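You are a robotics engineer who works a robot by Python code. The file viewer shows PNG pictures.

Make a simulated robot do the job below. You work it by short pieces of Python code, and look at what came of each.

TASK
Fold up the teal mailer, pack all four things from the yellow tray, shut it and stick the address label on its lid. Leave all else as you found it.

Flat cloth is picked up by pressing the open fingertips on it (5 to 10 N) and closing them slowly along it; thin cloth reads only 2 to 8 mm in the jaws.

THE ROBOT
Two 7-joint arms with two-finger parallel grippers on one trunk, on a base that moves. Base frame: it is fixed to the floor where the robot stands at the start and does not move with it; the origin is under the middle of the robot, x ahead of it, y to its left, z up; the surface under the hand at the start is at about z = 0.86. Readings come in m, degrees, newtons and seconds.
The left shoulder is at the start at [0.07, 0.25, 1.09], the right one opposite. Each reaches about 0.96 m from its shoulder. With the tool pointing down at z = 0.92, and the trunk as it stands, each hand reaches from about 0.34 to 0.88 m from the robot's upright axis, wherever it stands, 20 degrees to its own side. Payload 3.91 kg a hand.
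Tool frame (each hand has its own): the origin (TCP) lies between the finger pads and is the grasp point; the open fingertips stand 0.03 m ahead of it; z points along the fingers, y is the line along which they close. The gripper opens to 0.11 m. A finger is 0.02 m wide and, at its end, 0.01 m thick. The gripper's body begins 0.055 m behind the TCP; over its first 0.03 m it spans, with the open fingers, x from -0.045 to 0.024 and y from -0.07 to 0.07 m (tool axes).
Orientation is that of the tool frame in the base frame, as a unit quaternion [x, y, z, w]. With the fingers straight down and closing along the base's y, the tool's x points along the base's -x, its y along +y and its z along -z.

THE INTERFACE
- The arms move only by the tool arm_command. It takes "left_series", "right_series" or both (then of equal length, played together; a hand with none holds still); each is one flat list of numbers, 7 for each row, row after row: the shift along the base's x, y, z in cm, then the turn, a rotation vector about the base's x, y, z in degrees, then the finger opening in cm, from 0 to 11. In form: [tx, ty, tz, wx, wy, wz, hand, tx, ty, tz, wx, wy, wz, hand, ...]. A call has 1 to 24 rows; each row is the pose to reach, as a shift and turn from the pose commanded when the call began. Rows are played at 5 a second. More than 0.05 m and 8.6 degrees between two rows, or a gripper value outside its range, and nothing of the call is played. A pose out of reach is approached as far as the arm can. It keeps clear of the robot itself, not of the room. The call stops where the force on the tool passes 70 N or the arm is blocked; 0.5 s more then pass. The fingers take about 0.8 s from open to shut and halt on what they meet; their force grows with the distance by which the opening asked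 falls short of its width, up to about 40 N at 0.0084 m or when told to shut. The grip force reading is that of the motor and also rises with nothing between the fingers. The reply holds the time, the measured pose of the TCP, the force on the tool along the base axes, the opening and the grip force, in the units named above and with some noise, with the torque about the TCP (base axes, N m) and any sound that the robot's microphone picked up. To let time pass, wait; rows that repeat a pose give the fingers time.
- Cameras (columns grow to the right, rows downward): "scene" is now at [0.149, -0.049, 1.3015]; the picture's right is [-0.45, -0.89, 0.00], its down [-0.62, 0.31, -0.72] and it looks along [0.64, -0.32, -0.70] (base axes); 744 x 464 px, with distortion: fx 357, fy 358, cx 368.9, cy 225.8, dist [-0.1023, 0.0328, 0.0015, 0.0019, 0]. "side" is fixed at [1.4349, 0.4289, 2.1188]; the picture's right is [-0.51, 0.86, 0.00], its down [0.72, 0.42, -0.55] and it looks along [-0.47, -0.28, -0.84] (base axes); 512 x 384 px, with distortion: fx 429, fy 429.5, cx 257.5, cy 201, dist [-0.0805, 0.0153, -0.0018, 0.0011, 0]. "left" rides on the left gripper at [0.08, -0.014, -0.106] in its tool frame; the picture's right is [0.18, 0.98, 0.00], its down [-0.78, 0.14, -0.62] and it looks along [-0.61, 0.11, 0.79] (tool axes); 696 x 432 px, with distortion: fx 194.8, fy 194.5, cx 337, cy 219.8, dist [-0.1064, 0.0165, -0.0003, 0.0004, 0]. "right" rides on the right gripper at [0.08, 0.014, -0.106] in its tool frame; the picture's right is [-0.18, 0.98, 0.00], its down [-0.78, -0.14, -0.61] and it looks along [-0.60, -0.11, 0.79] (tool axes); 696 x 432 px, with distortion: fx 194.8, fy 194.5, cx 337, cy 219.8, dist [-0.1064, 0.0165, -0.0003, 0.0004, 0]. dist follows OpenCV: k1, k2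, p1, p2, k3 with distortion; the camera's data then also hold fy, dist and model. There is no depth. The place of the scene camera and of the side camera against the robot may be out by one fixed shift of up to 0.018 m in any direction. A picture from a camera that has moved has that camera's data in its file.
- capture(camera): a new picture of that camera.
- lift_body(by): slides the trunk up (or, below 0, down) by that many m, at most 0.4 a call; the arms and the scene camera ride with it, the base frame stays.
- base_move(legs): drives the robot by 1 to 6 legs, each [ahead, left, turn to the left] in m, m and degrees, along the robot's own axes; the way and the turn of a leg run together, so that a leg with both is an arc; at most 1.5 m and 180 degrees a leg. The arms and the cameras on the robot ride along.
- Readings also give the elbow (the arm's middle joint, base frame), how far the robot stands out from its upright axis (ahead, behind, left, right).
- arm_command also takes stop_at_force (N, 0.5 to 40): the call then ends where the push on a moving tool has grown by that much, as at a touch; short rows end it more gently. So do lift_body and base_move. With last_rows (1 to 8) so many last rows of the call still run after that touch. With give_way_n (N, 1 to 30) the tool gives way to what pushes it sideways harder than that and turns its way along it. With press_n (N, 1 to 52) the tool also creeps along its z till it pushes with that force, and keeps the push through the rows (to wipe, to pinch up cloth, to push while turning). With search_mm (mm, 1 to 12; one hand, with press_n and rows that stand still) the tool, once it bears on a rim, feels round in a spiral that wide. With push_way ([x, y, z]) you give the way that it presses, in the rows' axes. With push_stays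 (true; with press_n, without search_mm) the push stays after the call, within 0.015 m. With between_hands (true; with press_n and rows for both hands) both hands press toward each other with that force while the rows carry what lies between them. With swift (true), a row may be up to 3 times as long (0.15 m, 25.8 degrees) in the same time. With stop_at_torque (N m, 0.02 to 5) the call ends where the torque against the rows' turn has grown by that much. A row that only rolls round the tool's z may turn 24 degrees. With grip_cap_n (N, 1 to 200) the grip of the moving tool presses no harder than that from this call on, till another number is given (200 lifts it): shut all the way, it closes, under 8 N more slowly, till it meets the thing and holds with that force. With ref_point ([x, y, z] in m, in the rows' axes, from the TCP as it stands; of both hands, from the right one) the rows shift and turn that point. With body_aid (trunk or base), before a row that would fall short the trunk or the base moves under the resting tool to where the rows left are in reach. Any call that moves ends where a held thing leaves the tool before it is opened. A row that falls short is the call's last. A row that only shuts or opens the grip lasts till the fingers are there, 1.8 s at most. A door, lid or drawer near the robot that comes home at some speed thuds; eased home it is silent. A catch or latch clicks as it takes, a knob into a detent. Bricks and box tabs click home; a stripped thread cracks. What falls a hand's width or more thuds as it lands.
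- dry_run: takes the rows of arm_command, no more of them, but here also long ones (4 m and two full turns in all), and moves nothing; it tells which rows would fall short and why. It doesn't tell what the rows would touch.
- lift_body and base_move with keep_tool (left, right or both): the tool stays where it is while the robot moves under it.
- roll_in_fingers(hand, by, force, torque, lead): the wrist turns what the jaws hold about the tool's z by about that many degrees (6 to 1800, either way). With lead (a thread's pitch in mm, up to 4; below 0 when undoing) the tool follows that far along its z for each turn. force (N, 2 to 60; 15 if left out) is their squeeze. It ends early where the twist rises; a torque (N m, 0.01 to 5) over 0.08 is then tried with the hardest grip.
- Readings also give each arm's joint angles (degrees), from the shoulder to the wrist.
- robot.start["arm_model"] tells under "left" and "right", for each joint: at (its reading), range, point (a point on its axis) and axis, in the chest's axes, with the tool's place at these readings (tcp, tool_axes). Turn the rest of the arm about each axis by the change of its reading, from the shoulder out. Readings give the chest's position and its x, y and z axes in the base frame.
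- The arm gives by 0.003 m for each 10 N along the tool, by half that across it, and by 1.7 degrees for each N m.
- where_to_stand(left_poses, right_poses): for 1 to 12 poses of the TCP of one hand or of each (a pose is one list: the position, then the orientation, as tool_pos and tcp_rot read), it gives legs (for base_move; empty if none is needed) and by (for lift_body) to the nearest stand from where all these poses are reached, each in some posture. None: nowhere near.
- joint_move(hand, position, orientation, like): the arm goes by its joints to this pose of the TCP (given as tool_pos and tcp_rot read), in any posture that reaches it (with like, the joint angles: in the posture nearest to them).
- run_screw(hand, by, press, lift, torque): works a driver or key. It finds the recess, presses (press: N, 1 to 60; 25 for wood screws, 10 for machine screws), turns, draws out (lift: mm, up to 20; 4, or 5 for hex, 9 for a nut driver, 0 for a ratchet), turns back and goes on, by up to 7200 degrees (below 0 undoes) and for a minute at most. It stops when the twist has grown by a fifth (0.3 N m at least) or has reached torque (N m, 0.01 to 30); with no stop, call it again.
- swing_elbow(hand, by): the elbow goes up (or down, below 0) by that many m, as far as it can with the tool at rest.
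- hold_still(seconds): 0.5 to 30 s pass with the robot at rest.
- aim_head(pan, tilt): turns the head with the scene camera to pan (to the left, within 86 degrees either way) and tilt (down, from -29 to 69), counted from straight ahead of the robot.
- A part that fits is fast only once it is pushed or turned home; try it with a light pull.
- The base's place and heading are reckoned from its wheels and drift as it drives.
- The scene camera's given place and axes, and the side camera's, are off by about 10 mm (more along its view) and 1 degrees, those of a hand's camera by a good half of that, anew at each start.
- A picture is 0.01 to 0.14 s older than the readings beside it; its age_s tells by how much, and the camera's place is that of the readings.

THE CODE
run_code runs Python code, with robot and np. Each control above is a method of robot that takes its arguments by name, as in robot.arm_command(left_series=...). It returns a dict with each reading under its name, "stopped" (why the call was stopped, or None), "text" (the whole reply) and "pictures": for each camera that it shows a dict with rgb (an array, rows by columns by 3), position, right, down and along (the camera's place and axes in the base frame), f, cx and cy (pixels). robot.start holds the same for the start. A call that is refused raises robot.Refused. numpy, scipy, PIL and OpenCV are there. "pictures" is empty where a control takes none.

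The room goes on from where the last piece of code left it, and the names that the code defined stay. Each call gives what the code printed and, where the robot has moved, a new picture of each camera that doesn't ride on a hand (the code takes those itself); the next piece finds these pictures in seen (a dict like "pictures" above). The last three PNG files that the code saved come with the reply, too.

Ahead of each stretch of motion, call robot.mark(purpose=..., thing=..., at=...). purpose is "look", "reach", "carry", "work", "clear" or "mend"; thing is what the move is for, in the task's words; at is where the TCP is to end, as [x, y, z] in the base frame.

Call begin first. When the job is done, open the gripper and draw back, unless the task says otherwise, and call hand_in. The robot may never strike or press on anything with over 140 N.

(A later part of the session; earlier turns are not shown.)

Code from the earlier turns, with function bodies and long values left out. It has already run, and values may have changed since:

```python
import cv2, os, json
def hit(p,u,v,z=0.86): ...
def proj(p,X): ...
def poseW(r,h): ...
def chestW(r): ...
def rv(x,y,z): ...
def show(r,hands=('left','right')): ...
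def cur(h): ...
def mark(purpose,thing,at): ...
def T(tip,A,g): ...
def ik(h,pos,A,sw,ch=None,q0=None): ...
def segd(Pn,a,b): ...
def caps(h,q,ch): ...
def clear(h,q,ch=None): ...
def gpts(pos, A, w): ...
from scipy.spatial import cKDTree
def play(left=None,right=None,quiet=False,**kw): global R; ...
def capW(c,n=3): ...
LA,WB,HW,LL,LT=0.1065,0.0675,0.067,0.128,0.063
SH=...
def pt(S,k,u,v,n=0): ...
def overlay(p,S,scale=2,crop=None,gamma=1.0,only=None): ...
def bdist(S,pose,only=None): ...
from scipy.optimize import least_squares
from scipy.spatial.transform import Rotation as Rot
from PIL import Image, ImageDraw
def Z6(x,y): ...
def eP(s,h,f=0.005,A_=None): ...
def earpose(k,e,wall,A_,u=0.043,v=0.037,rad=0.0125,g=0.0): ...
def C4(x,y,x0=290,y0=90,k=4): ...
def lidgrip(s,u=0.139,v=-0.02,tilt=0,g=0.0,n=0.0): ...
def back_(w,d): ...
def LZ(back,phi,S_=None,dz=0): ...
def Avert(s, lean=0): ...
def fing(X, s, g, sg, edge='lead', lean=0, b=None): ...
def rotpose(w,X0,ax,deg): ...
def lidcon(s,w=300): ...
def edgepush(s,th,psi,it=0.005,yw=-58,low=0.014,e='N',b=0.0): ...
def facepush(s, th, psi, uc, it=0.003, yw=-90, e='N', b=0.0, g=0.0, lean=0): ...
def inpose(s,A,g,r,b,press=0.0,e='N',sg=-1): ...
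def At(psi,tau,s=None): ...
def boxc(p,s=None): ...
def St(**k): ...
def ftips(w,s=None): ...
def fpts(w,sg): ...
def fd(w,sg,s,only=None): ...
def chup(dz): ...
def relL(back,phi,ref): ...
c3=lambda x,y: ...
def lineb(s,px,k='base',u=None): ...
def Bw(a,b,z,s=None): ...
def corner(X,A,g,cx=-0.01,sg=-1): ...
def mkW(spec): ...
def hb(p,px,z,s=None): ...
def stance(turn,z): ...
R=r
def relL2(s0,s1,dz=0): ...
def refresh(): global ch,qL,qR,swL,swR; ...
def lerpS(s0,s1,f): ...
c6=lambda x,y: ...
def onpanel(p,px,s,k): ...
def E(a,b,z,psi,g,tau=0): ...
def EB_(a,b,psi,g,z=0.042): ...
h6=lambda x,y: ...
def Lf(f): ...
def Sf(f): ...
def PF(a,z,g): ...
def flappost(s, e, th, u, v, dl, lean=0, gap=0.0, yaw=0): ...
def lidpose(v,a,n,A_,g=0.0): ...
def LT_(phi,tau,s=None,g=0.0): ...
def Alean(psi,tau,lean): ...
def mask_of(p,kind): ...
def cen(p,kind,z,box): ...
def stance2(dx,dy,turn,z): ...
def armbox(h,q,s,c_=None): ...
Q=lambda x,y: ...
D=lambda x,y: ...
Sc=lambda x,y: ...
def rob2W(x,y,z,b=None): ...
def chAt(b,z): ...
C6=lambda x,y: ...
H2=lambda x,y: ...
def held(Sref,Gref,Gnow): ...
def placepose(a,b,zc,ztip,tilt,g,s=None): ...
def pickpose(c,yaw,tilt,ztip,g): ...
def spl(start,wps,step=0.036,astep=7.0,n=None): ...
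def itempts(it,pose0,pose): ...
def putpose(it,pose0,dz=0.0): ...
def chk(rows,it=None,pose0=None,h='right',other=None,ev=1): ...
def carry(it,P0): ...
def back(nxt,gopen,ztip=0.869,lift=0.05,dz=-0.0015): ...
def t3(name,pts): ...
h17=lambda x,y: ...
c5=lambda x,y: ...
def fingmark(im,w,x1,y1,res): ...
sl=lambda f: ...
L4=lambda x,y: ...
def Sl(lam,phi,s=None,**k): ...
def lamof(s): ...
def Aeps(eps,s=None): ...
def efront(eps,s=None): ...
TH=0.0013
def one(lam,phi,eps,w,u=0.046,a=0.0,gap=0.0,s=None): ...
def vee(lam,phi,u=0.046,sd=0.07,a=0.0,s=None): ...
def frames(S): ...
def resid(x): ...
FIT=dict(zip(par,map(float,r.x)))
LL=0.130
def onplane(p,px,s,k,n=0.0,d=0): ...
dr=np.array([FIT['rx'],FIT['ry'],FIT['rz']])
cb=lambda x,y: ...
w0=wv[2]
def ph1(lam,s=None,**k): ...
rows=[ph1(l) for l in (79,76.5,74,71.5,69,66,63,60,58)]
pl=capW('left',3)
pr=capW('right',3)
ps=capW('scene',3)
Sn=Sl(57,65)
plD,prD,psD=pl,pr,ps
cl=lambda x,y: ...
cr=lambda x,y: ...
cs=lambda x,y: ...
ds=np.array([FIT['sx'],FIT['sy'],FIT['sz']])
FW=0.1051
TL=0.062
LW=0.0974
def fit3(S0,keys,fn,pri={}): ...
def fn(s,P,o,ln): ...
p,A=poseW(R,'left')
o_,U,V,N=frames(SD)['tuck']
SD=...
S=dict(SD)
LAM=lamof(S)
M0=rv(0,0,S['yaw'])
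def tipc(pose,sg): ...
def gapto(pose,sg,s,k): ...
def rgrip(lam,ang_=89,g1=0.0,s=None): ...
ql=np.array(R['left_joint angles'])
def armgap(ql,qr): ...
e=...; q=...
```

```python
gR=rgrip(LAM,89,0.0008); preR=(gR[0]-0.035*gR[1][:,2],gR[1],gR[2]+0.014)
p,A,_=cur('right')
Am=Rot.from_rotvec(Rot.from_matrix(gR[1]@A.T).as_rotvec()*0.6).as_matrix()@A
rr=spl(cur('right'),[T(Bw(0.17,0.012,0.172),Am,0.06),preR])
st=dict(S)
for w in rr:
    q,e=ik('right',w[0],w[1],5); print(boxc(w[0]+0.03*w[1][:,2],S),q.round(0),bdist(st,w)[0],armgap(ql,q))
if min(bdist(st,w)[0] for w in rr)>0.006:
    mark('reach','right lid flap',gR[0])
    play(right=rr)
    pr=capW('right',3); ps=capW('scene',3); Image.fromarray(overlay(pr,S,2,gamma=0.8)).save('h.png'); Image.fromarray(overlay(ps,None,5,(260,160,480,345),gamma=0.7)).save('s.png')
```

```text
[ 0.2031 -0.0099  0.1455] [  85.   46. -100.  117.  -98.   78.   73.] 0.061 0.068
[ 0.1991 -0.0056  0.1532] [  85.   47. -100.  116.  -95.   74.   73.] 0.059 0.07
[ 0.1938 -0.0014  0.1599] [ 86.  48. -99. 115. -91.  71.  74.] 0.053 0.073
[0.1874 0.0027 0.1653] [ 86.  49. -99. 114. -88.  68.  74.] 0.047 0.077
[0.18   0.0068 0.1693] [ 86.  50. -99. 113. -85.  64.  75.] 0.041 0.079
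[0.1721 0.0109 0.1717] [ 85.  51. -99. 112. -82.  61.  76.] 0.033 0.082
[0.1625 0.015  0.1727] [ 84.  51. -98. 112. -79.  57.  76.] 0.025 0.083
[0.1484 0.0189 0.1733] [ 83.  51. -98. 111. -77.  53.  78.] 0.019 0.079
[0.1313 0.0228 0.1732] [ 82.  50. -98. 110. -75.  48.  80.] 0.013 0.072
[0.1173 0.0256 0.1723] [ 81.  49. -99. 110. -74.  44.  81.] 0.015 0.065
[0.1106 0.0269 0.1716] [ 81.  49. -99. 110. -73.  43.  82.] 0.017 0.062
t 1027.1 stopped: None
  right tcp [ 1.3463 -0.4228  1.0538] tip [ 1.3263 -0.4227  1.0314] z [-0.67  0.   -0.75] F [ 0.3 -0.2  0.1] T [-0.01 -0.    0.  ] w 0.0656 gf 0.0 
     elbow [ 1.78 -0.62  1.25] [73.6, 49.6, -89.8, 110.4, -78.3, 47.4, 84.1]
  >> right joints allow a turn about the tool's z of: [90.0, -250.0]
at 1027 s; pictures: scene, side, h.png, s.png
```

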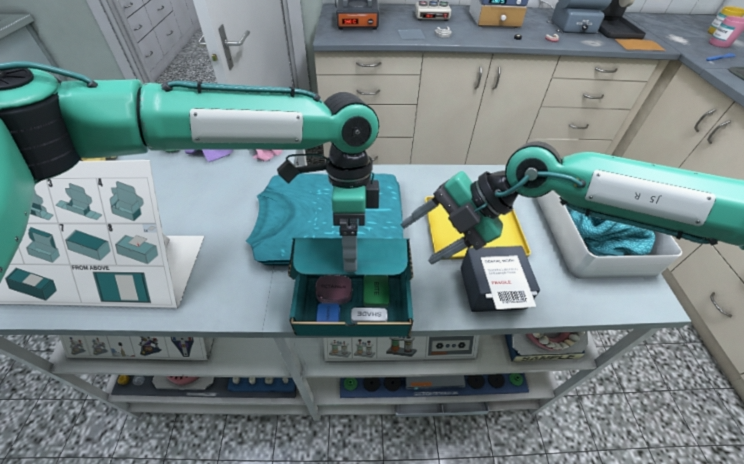

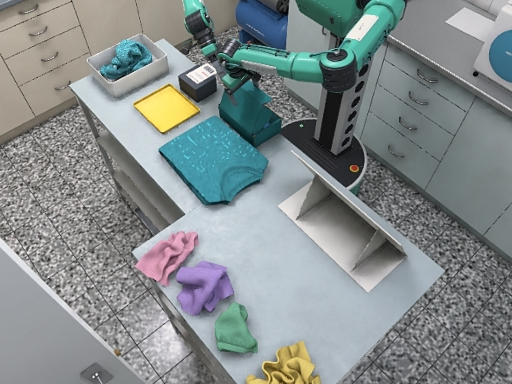

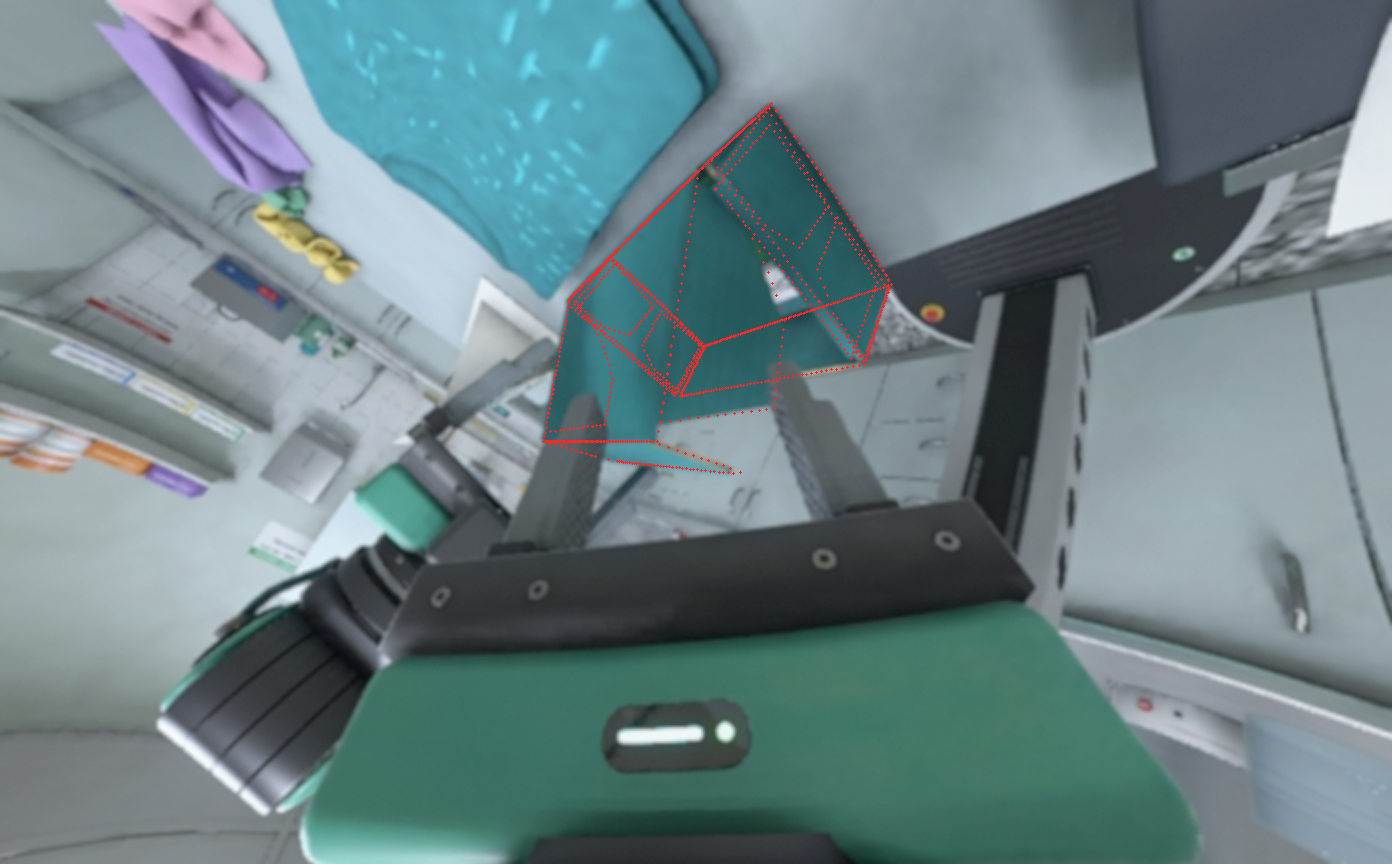

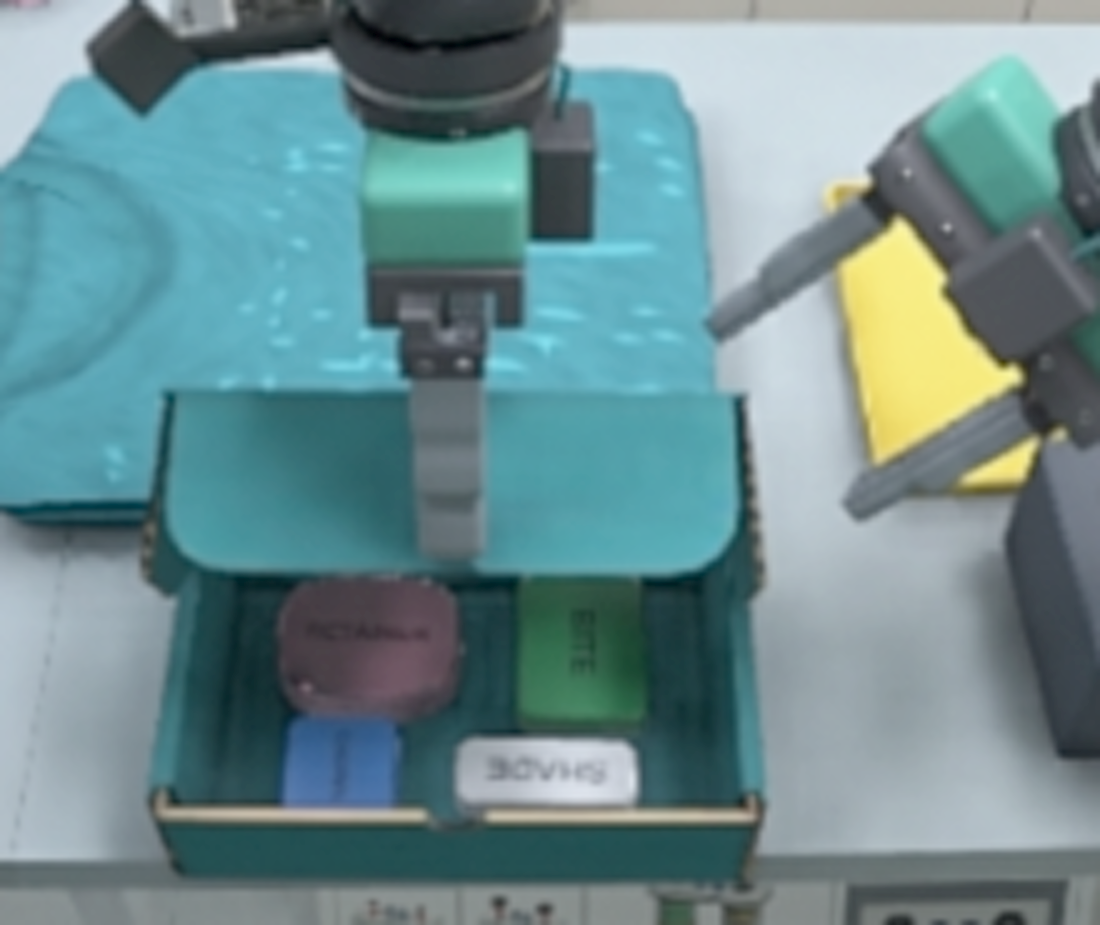

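```python
mark('work','right lid flap',gR[0])
rows=spl(cur('right'),[gR],n=6)
r=play(right=rows+[gR]); show(r,('left',))
pl=capW('left',3); pr=capW('right',3); ps=capW('scene',3)
Image.fromarray(overlay(pr,dict(S,dustF=89),5,(230,20,490,260),gamma=0.7)).save('h.png'); Image.fromarray(overlay(ps,None,8,(275,215,430,340),gamma=0.65)).save('s.png'); Image.fromarray(overlay(pl,S,4,(180,0,480,280),gamma=0.8)).save('hl.png')
```

```text
t 1028.6 stopped: None
  right tcp [ 1.3227 -0.4217  1.0292] tip [ 1.3026 -0.4216  1.0069] z [-0.67  0.   -0.74] F [1.2 0.5 0.4] T [ 0.04  0.02 -0.02] w 0.0525 gf 0.4 
     elbow [ 1.77 -0.61  1.24] [71.8, 46.0, -91.1, 108.7, -81.8, 44.6, 86.0]
  >> right joints allow a turn about the tool's z of: [150.0, -250.0]
t 1028.6 stopped: None
  left tcp [ 1.2131 -0.421   1.0506] tip [ 1.213  -0.4288  1.0216] z [-0.   -0.26 -0.97] F [ 0.1 -0.5  2.7] T [-0.13  0.    0.01] w 0.096 gf 0.6 
     elbow [ 0.87 -0.49  1.32] [89.0, 20.6, -102.4, 94.1, 102.5, -81.7, -18.4]
  >> right joints allow a turn about the tool's z of: [150.0, -250.0]
at 1029 s; pictures: scene, side, h.png, s.png, hl.png
```

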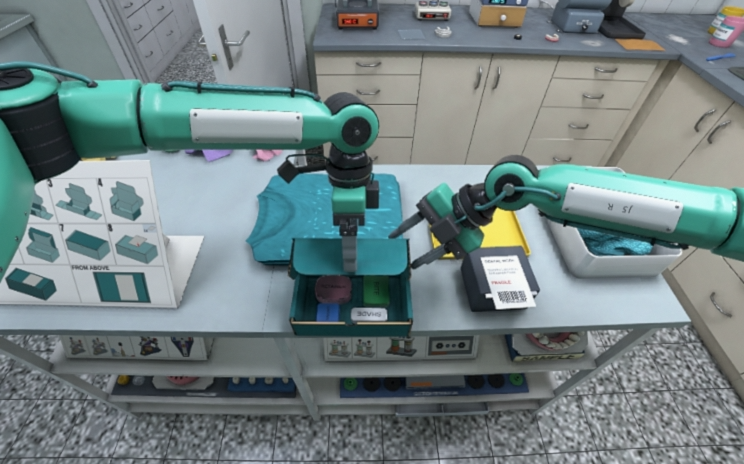

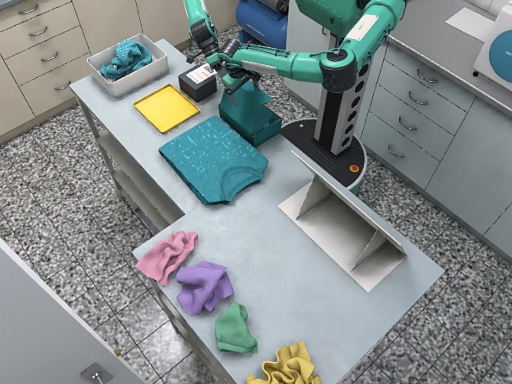

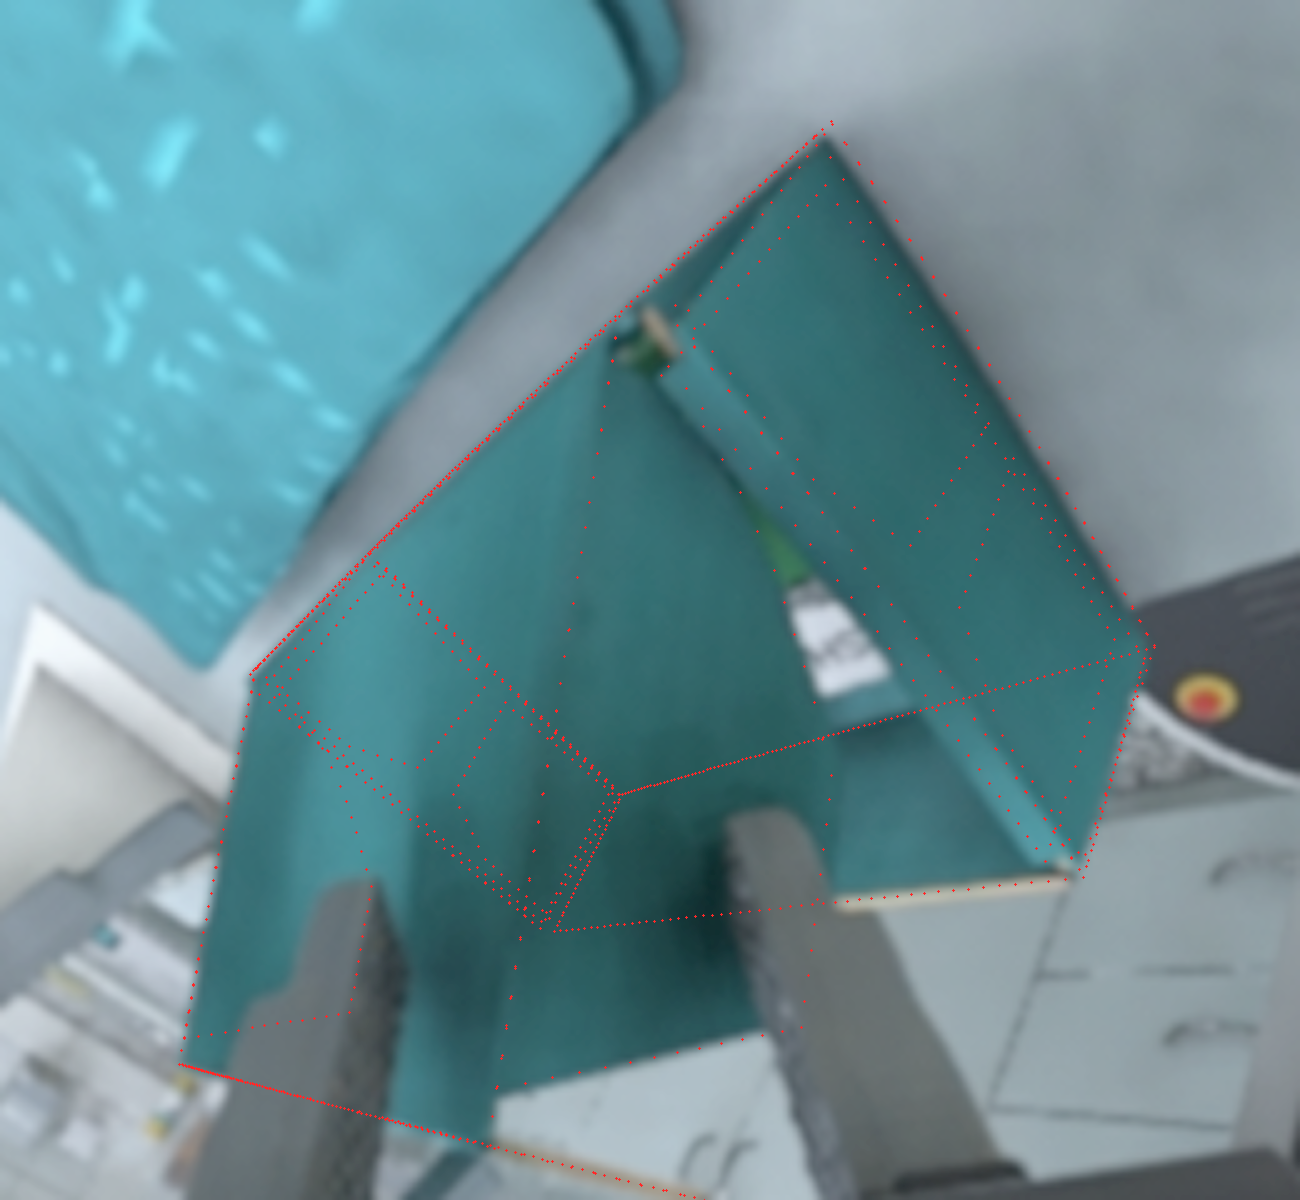

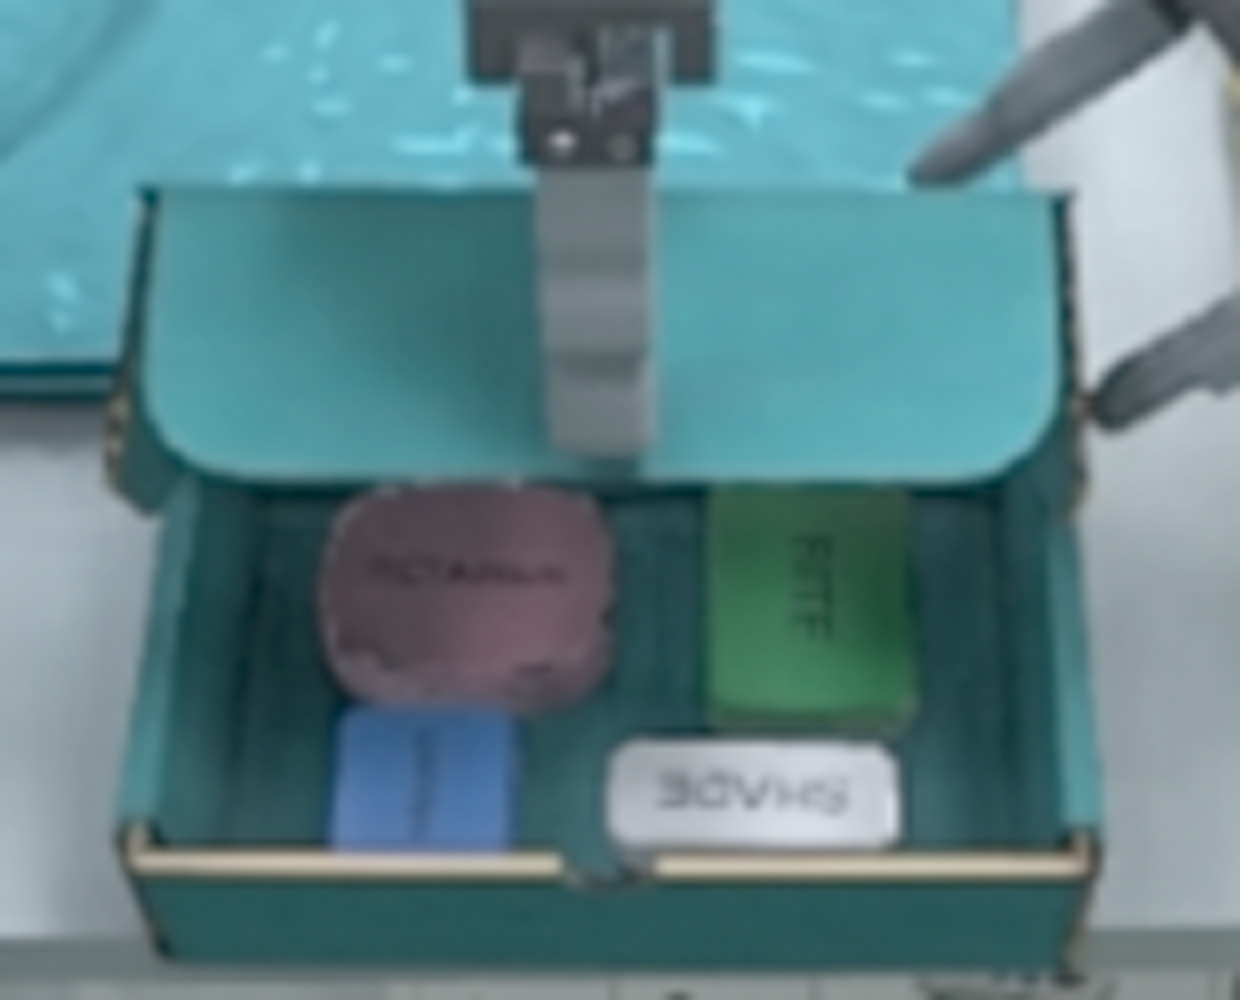

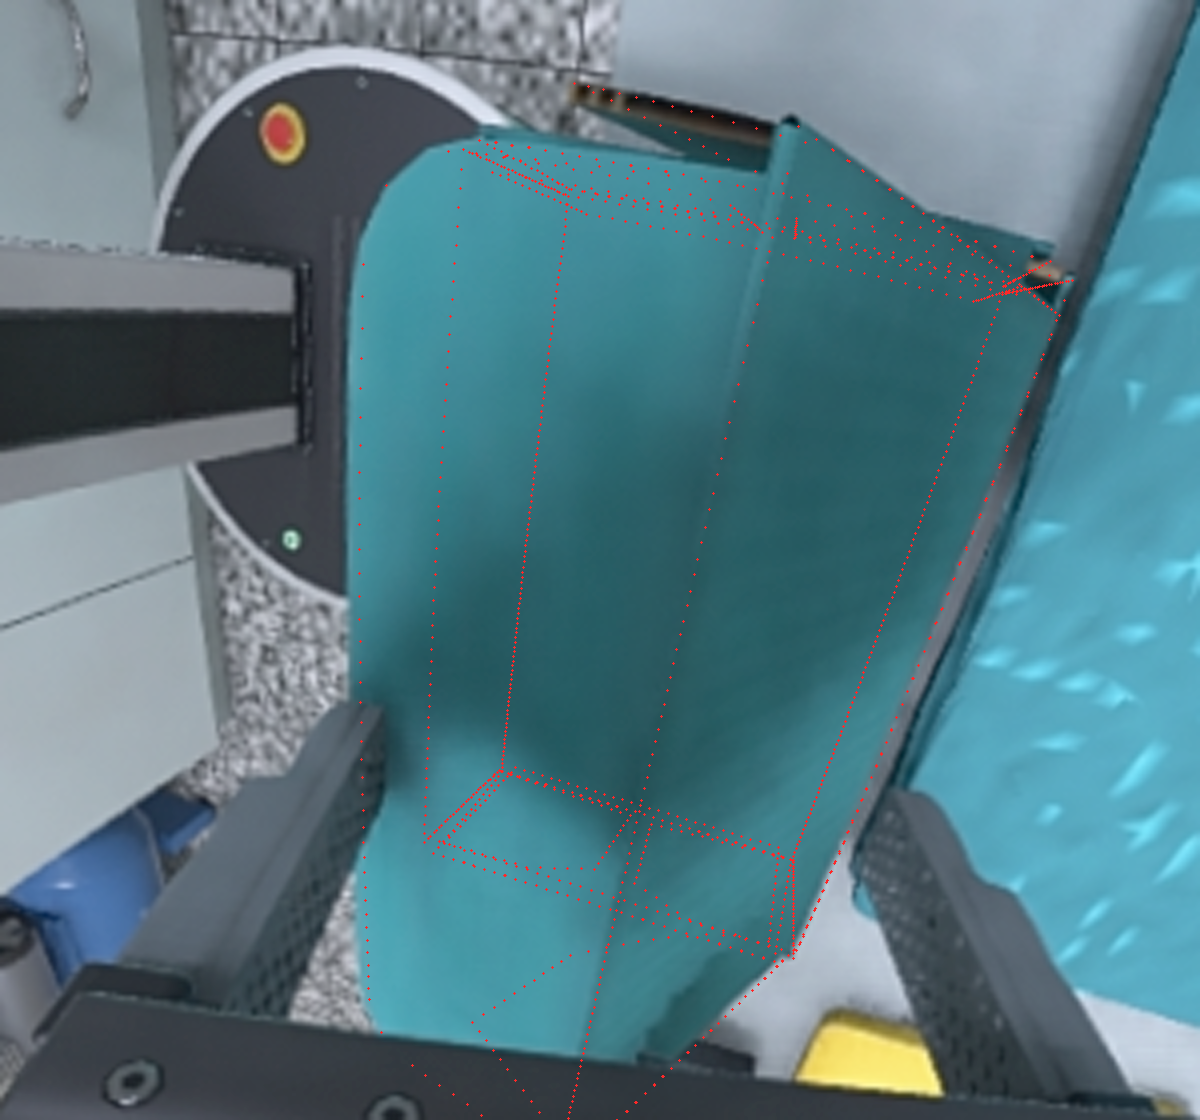

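```python
sgF=int(np.sign(Aeps(100)[:,1]@efront(100))); print('front finger sign',sgF)
def lflap(lam,ang_=88,gap=0.0,w=None):
    w=w or w0; st=Sl(lam,45,dustN=ang_); A=Rot.from_rotvec(M0[:,1]*np.radians(-12)).as_matrix()@Aeps(100)
    c=pt(st,'dustN',0.044,0.086,-TH); po=T(c-A[:,1]*sgF*(w/2+0.0045)+A[:,0]*0.0095,A,w)
    d=gapto(po,sgF,st,'dustN')[0]; N=frames(st)['dustN'][3]
    return (po[0]+N*(d-gap),A,w)
gL=lflap(LAM); print(gL[1][:,2],gapto(gL,sgF,Sl(LAM,45,dustN=88),'dustN'))
def offtuck(phi,gap=0.0,eps=105):
    st=Sl(LAM,phi); A=Aeps(eps); c=pt(st,'tuck',0.0503,0,-TH); po=T(c-efront(eps)*w0/2,A,w0); d=gapto(po,sgF,st,'tuck')[0]; N=frames(st)['tuck'][3]
    return (po[0]+N*(d-gap),A,w0)
print(cur('left')[0],offtuck(83.4)[0])
e1=offtuck(62); e2=offtuck(42,0.006)
w_=[e1,e2,(e2[0]+M0@np.array([-0.06,0.002,0.008]),e2[1],w0),(lflap(LAM,80,0.016)[0]+M0@np.array([0,-0.008,0.075]),gL[1],w0),lflap(LAM,80,0.008)]
rl=spl(cur('left'),w_,step=0.026)
st=Sl(LAM,45,dustF=88); q=None; qr=np.array(R['right_joint angles'])
for w in rl+[gL]:
    q,e=ik('left',w[0],w[1],5,q0=q); print(boxc(tipc(w,sgF).mean(0),S),q.round(0),round(e,2),bdist(st,w,['tuck'])[0],bdist(st,w,['lid'])[0],bdist(st,w,['dustN'])[0],clear('left',q)[0].min(),armgap(q,qr))
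```

```text
front finger sign -1
[ 0.2014 -0.1775 -0.9633] (np.float64(5.4643789493269423e-17), np.float64(0.040242780392076266), np.float64(0.08352364837191732))
[ 1.2146 -0.4194  1.05  ] [ 1.2151 -0.4198  1.0501]
[ 0.     -0.0329  0.1846] [ 87.  20. -99.  93. 101. -85. -18.] 0.0 0.002 0.028 0.091 0.182 0.035
[ 0.     -0.0284  0.2087] [ 89.  20. -98.  93. 103. -87. -19.] 0.0 0.004 0.042 0.096 0.191 0.041
[-0.0045 -0.0244  0.2186] [ 90.  21. -97.  93. 104. -88. -19.] 0.0 0.013 0.05 0.096 0.194 0.049
[-0.0283 -0.0239  0.2223] [ 90.  24. -97.  95. 104. -88. -20.] 0.0 0.017 0.052 0.078 0.192 0.073
[-0.0565 -0.0234  0.2237] [ 90.  28. -97.  97. 103. -89. -22.] 0.0 0.018 0.053 0.061 0.188 0.1
[-0.0811 -0.0205  0.2218] [ 90.  32. -97.  98. 103. -87. -25.] 0.0 0.017 0.051 0.056 0.182 0.126
[-0.1075 -0.0148  0.2159] [ 90.  37. -97. 101. 103. -83. -29.] 0.0 0.018 0.044 0.051 0.152 0.159
[-0.127  -0.0088  0.2081] [ 89.  42. -98. 102. 103. -79. -33.] 0.0 0.027 0.039 0.046 0.123 0.186
[-0.1318 -0.0051  0.1995] [ 88.  42. -98. 101. 102. -77. -35.] 0.0 0.03 0.036 0.041 0.113 0.192
[-0.1314 -0.0026  0.1833] [ 87.  42. -98. 100. 101. -76. -36.] 0.0 0.03 0.03 0.029 0.108 0.189
[-0.1295 -0.0005  0.1591] [ 84.  41. -98.  99.  99. -75. -36.] 0.0 0.033 0.029 0.017 0.104 0.186
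[-0.1262  0.0005  0.1375] [ 82.  40. -98.  98.  98. -73. -37.] 0.0 0.034 0.029 0.011 0.102 0.183
[-0.124   0.0008  0.1269] [ 81.  40. -99.  97.  97. -72. -37.] 0.0 0.025 0.028 0.008 0.103 0.182
[-0.1095 -0.0013  0.126 ] [ 81.  38. -99.  97.  97. -72. -35.] 0.0 0.02 0.016 0.004 0.116 0.167
at 1029 s; pictures: none, as the robot has not moved
```

```python
mark('reach','left lid flap',gL[0])
r=play(left=rl); show(r,('right',))
pl=capW('left',3); pr=capW('right',3); ps=capW('scene',3); st=Sl(LAM,43,dustF=88)
Image.fromarray(overlay(pr,st,4,(220,20,500,280),gamma=0.7)).save('h.png'); Image.fromarray(overlay(ps,None,7,(260,205,440,340),gamma=0.65)).save('s.png'); Image.fromarray(overlay(pl,st,4,(190,30,500,280),gamma=0.7)).save('hl.png')
```

```text
t 1032.3 stopped: None
  left tcp [ 1.0879 -0.387   1.0086] tip [ 1.094  -0.3922  0.9797] z [ 0.2  -0.17 -0.96] F [-0.5  0.   0. ] T [-0.01  0.02 -0.02] w 0.0958 gf 0.0 
     elbow [ 0.75 -0.55  1.29] [82.3, 40.3, -99.9, 98.0, 97.1, -71.5, -36.2]
  >> left joints allow a turn about the tool's z of: [130.0, -210.0]
t 1032.3 stopped: None
  right tcp [ 1.3209 -0.4215  1.0288] tip [ 1.3008 -0.4214  1.0065] z [-0.67  0.   -0.74] F [-0.7  0.1  0.9] T [-0.01  0.03  0.01] w 0.0525 gf 0.5 
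     elbow [ 1.76 -0.61  1.24] [71.7, 46.0, -91.1, 108.6, -81.9, 44.5, 85.9]
  >> left joints allow a turn about the tool's z of: [130.0, -210.0]
at 1032 s; pictures: scene, side, h.png, s.png, hl.png
```

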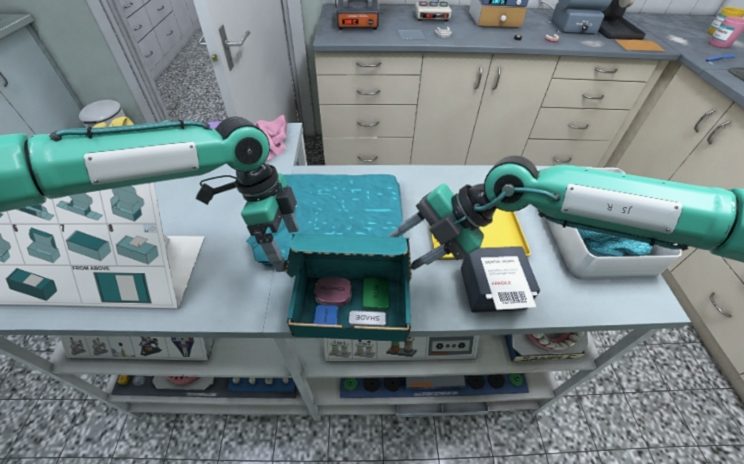

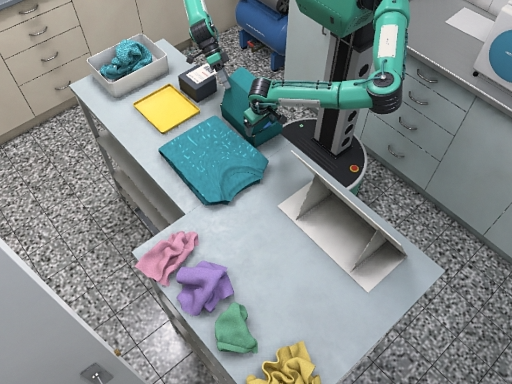

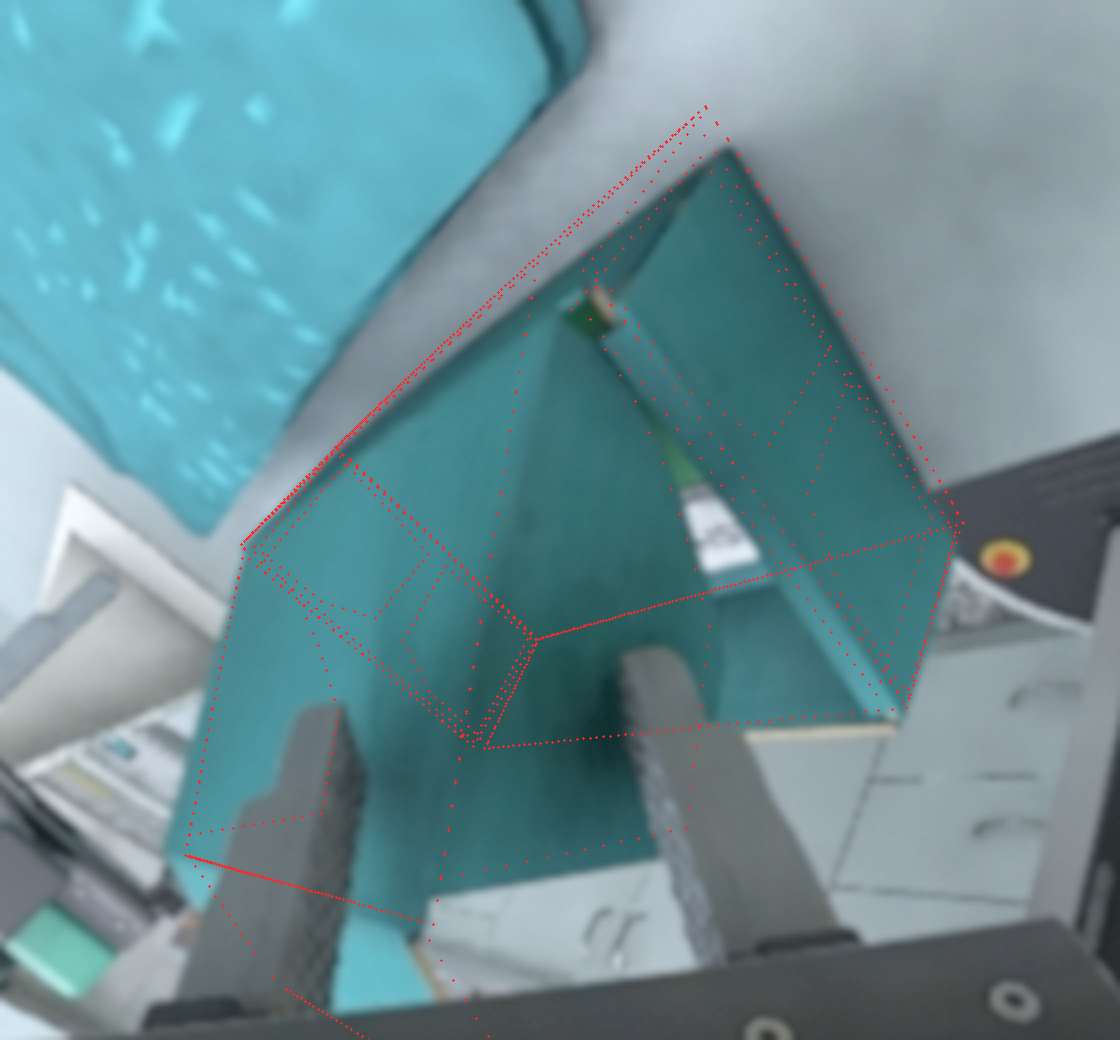

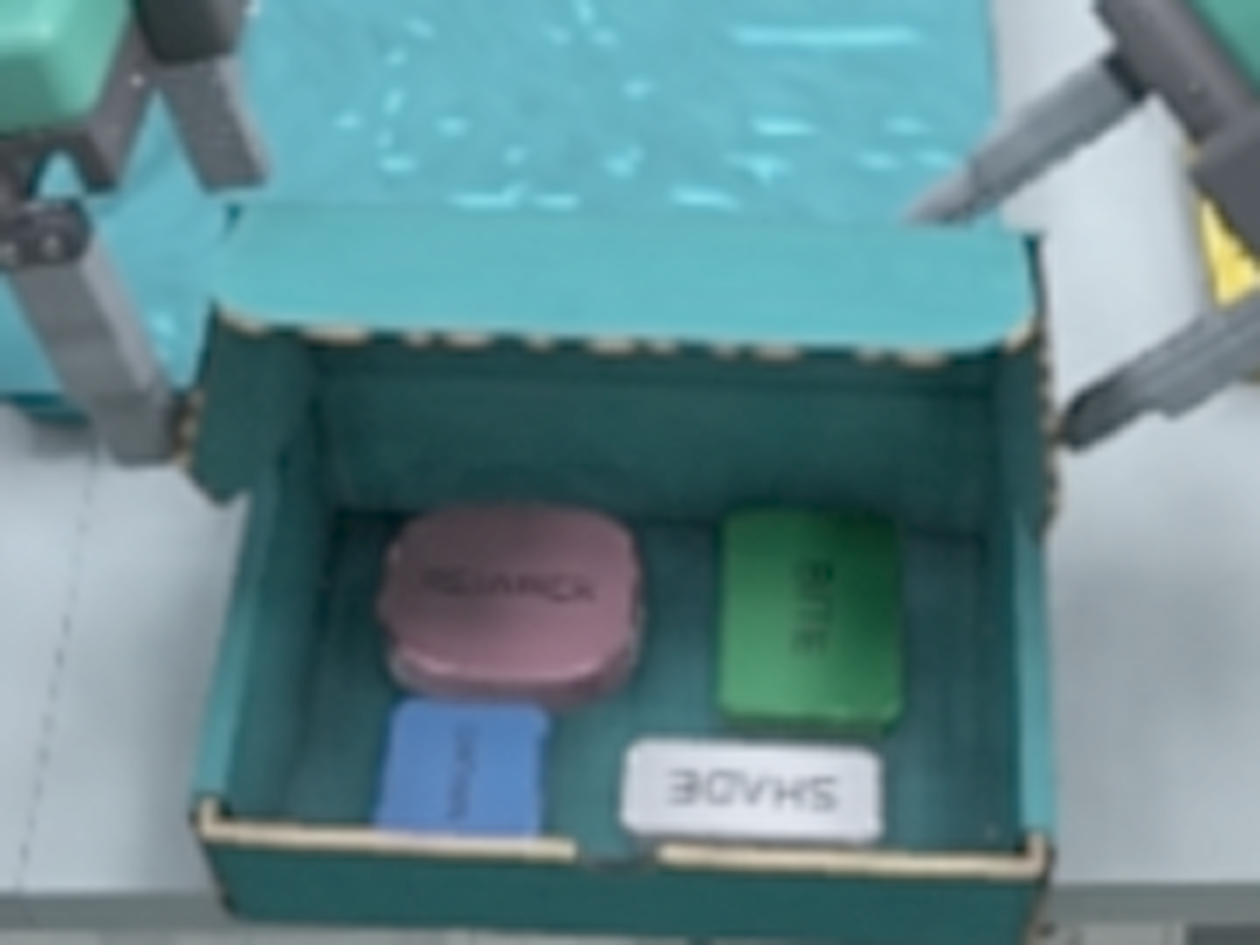

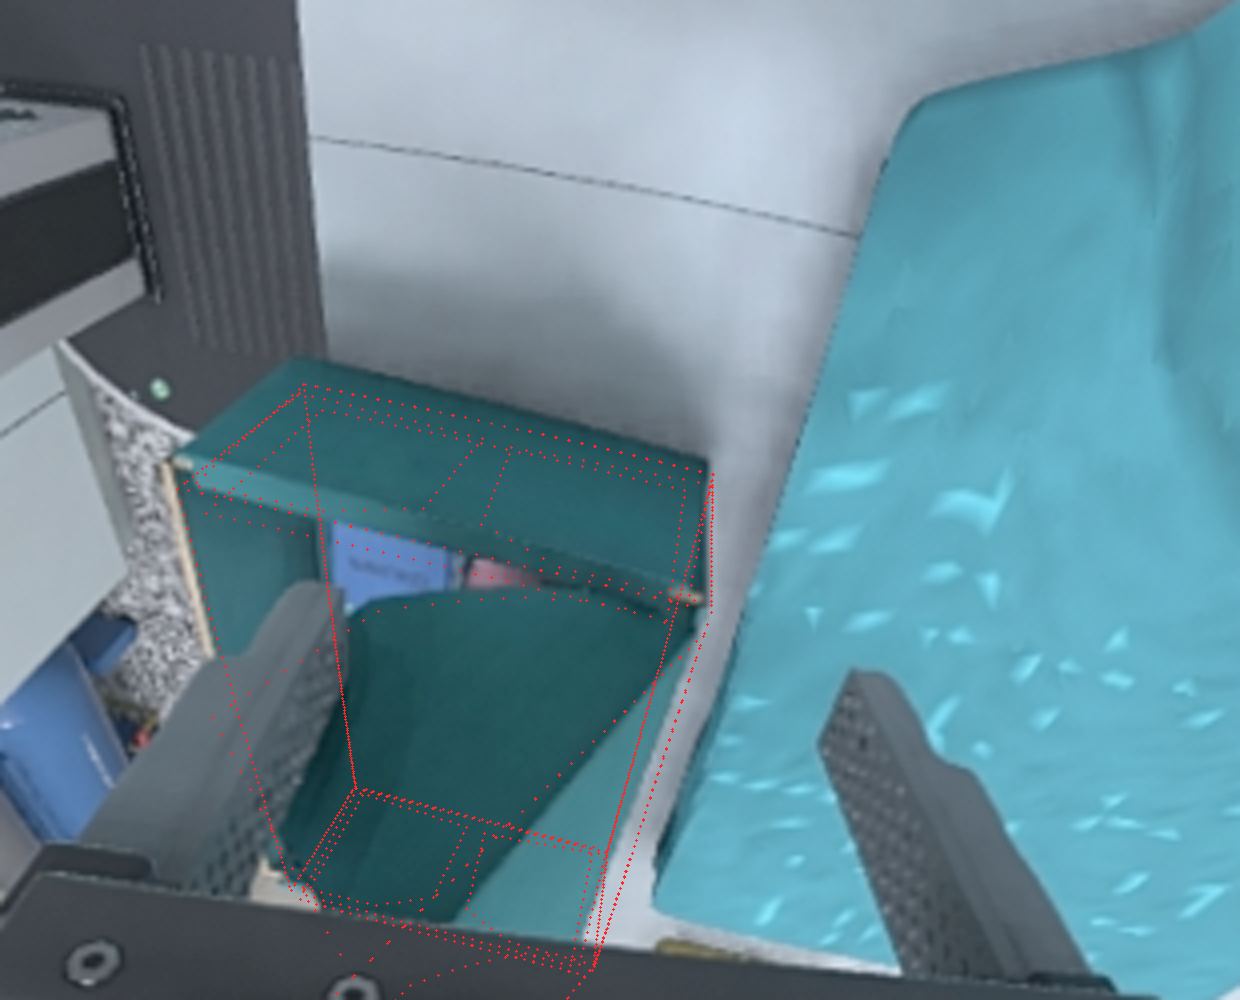

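```python
plE,prE,psE=pl,pr,ps
cl=lambda x,y:(190+(x+.5)/4-.5,30+(y+.5)/4-.5); cr=lambda x,y:(220+(x+.5)/4-.5,20+(y+.5)/4-.5); cs=lambda x,y:(260+(x+.5)/7-.5,205+(y+.5)/7-.5)
def fn(s,P,o,ln):
    o(plE,P('base',-LA-.0012,-WB,-.0012),cl(300,356)); o(plE,P('base',-LA-.0012,WB,-.0012),cl(709,461)); o(plE,P('front',.067,-FW),cl(167,465)); o(plE,P('back',.067,-FW),cl(703,599))
    for px in (cl(650,690),cl(530,830),cl(465,912)): ln(plE,P('lid',0,-LW-.0008,-.0008),P('lid',.13,-LW-.0008,-.0008),px,.7)
    o(plE,P('dustN',.0574,.059,-.0012),cl(352,612),.4)
    o(prE,P('front',.067,FW),cr(897,728),1,dr); o(prE,P('base',LA+.0012,WB,-.0012),cr(729,148),1,dr); o(prE,P('back',.067,FW),cr(594,290),1,dr)
    ln(prE,P('base',LA+.0012,WB,-.0012),P('base',LA+.0012,-WB,-.0012),cr(930,490),1,dr)
    o(prE,P('tuck',0.002,.0915),cr(412,945),.7,dr); o(prE,P('lid',LL,-LW,-.001),cr(167,850),.7,dr); o(prE,P('dustF',0.001,.121),cr(432,902),.5,dr)
    o(prE,P('dustF',.0574,.059),cr(722,660),.4,dr)
    o(psE,P('front',.067,-FW),cs(203,826),1.5,ds); o(psE,P('front',.067,FW),cs(1040,864),1.5,ds); o(psE,P('lid',LL,-LW),cs(232,208),1,ds); o(psE,P('lid',LL,LW),cs(1040,238),1,ds)
    o(psE,P('dustN',.0574,.104),cs(182,452),1,ds); o(psE,P('dustF',.0574,.104),cs(1054,490),.7,ds)
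    for px in (cs(350,333),cs(900,358)): ln(psE,P('tuck',TL,-.08),P('tuck',TL,.08),px,1.5,ds)
S=fit3(Sl(69,45),['x','y','yaw','back','front','lid','tuck','dustN','dustF'],fn,pri={'front':1.5,'back':2}); LAM=lamof(S); M0=rv(0,0,S['yaw'])
gr_=poseW(R,'right')+(R['right_width'],); print(gapto(gr_,-1,S,'lid'),gapto(gr_,1,S,'dustF'))
print('edge b at left,right',boxc([S['x']-0.105,-0.503,0.86],S),boxc([S['x']+0.105,-0.503,0.86],S))
print('roll top from left cam',[boxc(hit(plE,*cl(*q),0.9312),S) for q in [(195,458),(200,485),(480,535),(480,558),(665,583),(660,603)]])
```

```text
{'x': 1.2105, 'y': -0.4519, 'yaw': -3.0261, 'back': 85.3105, 'front': 86.6579, 'lid': 23.5132, 'tuck': 45.7798, 'dustN': 81.5024, 'dustF': 82.6769} lam 71.2
[-0.6  0.7  0.4  0.5  0.  -0.   0.3  1.1 -0.5 -0.  -0.4  1.6  0.1  1.4
  0.4  1.1 -0.7  0.3  0.1  0.4 -0.8 -0.  -0.6  0.7  0.4 -1.2  0.4  1.
 -0.8  0.2 -1.7 -0.9 -1.9 -0.3 -1.1 -0.9 -0.2  1.5 -0.1  0.4 -0.7  0.7
  0.4  0.2]
(np.float64(-5.3709577233407215e-06), np.float64(0.10163426493152573), np.float64(0.06822848650369988)) (np.float64(-0.0015225838156464533), np.float64(0.03514560417112927), np.float64(0.08343625224921054))
edge b at left,right [-0.1022 -0.0566 -0.0012] [ 0.1076 -0.0455 -0.0012]
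roll top from left cam [array([-0.1114, -0.0602,  0.07  ]), array([-0.1036, -0.0603,  0.07  ]), array([-0.1097,  0.0152,  0.07  ]), array([-0.103 ,  0.0157,  0.07  ]), array([-0.1102,  0.0619,  0.07  ]), array([-0.104 ,  0.0622,  0.07  ])]
at 1032 s; pictures: none, as the robot has not moved
```

```python
def lpin(a,z,s=None,tau=26,w=0.066,b=0.003):
    s=s or S; Mx=rv(0,0,s['yaw']); A=Rot.from_rotvec(Mx[:,1]*np.radians(-tau)).as_matrix()@Aeps(90,s); return T(Bw(a,b,z,s),A,w)
hov=lpin(-0.122,0.076); pin=lpin(-0.1073,0.0705)
p,A,g=cur('left')
rl=spl(cur('left'),[lpin(-0.131,0.098,tau=20,w=0.08,b=0.02),hov],step=0.02)
q=None
for w in rl+[pin]:
    q,e=ik('left',w[0],w[1],5,q0=q); print(boxc(w[0]+0.03*w[1][:,2],S),q.round(0),round(e,2),bdist(S,w,['tuck','lid'])[0],bdist(S,w,['dustN'])[0],bdist(S,w,['topN','sideN','back'])[0],clear('left',q)[0].min())
mark('reach','mailer side wall',pin[0])
play(left=rl)
pl=capW('left',3)
im=overlay(pl,None,4,(190,20,520,280),gamma=0.7)
for a_,c_ in ((-0.1095,(255,0,0)),(-0.1002,(255,255,0))):
    for u,v in proj(pl,np.array([Bw(a_,b_,0.0695) for b_ in np.linspace(-0.063,0.063,22)])): cv2.circle(im,(int((u-190+.5)*4),int((v-20+.5)*4)),2,c_,-1)
Image.fromarray(im).save('hl.png')
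```

```text
[-0.1242  0.0472  0.1156] [ 81.  42. -99. 100.  94. -70. -36.] 0.0 0.012 0.009 0.051 0.098
[-0.1299  0.0349  0.109 ] [ 79.  46. -99. 105.  90. -64. -35.] 0.0 0.019 0.015 0.045 0.092
[-0.1314  0.0235  0.1008] [ 77.  49. -99. 108.  87. -60. -34.] 0.0 0.02 0.023 0.038 0.089
[-0.1289  0.0129  0.0908] [ 75.  51. -99. 110.  87. -56. -36.] 0.0 0.022 0.019 0.029 0.087
[-0.1247  0.0059  0.081 ] [ 73.  51. -98. 110.  87. -53. -37.] 0.0 0.02 0.014 0.018 0.085
[-0.122  0.003  0.076] [ 72.  52. -98. 110.  88. -52. -38.] 0.0 0.021 0.01 0.013 0.085
[-0.1073  0.003   0.0705] [ 72.  50. -99. 109.  87. -51. -36.] 0.0 0.008 0.002 0.002 0.096
t 1034.0 stopped: None
  left tcp [ 1.0754 -0.4425  0.9641] tip [ 1.0886 -0.4431  0.9372] z [ 0.44 -0.02 -0.9 ] F [-0.2 -0.6 -0.3] T [0.03 0.01 0.01] w 0.0773 gf 0.4 
     elbow [ 0.69 -0.62  1.26] [73.4, 52.1, -100.0, 110.4, 87.9, -50.3, -37.9]
  >> left joints allow a turn about the tool's z of: [130.0, -210.0]
at 1034 s; pictures: scene, side, hl.png
```

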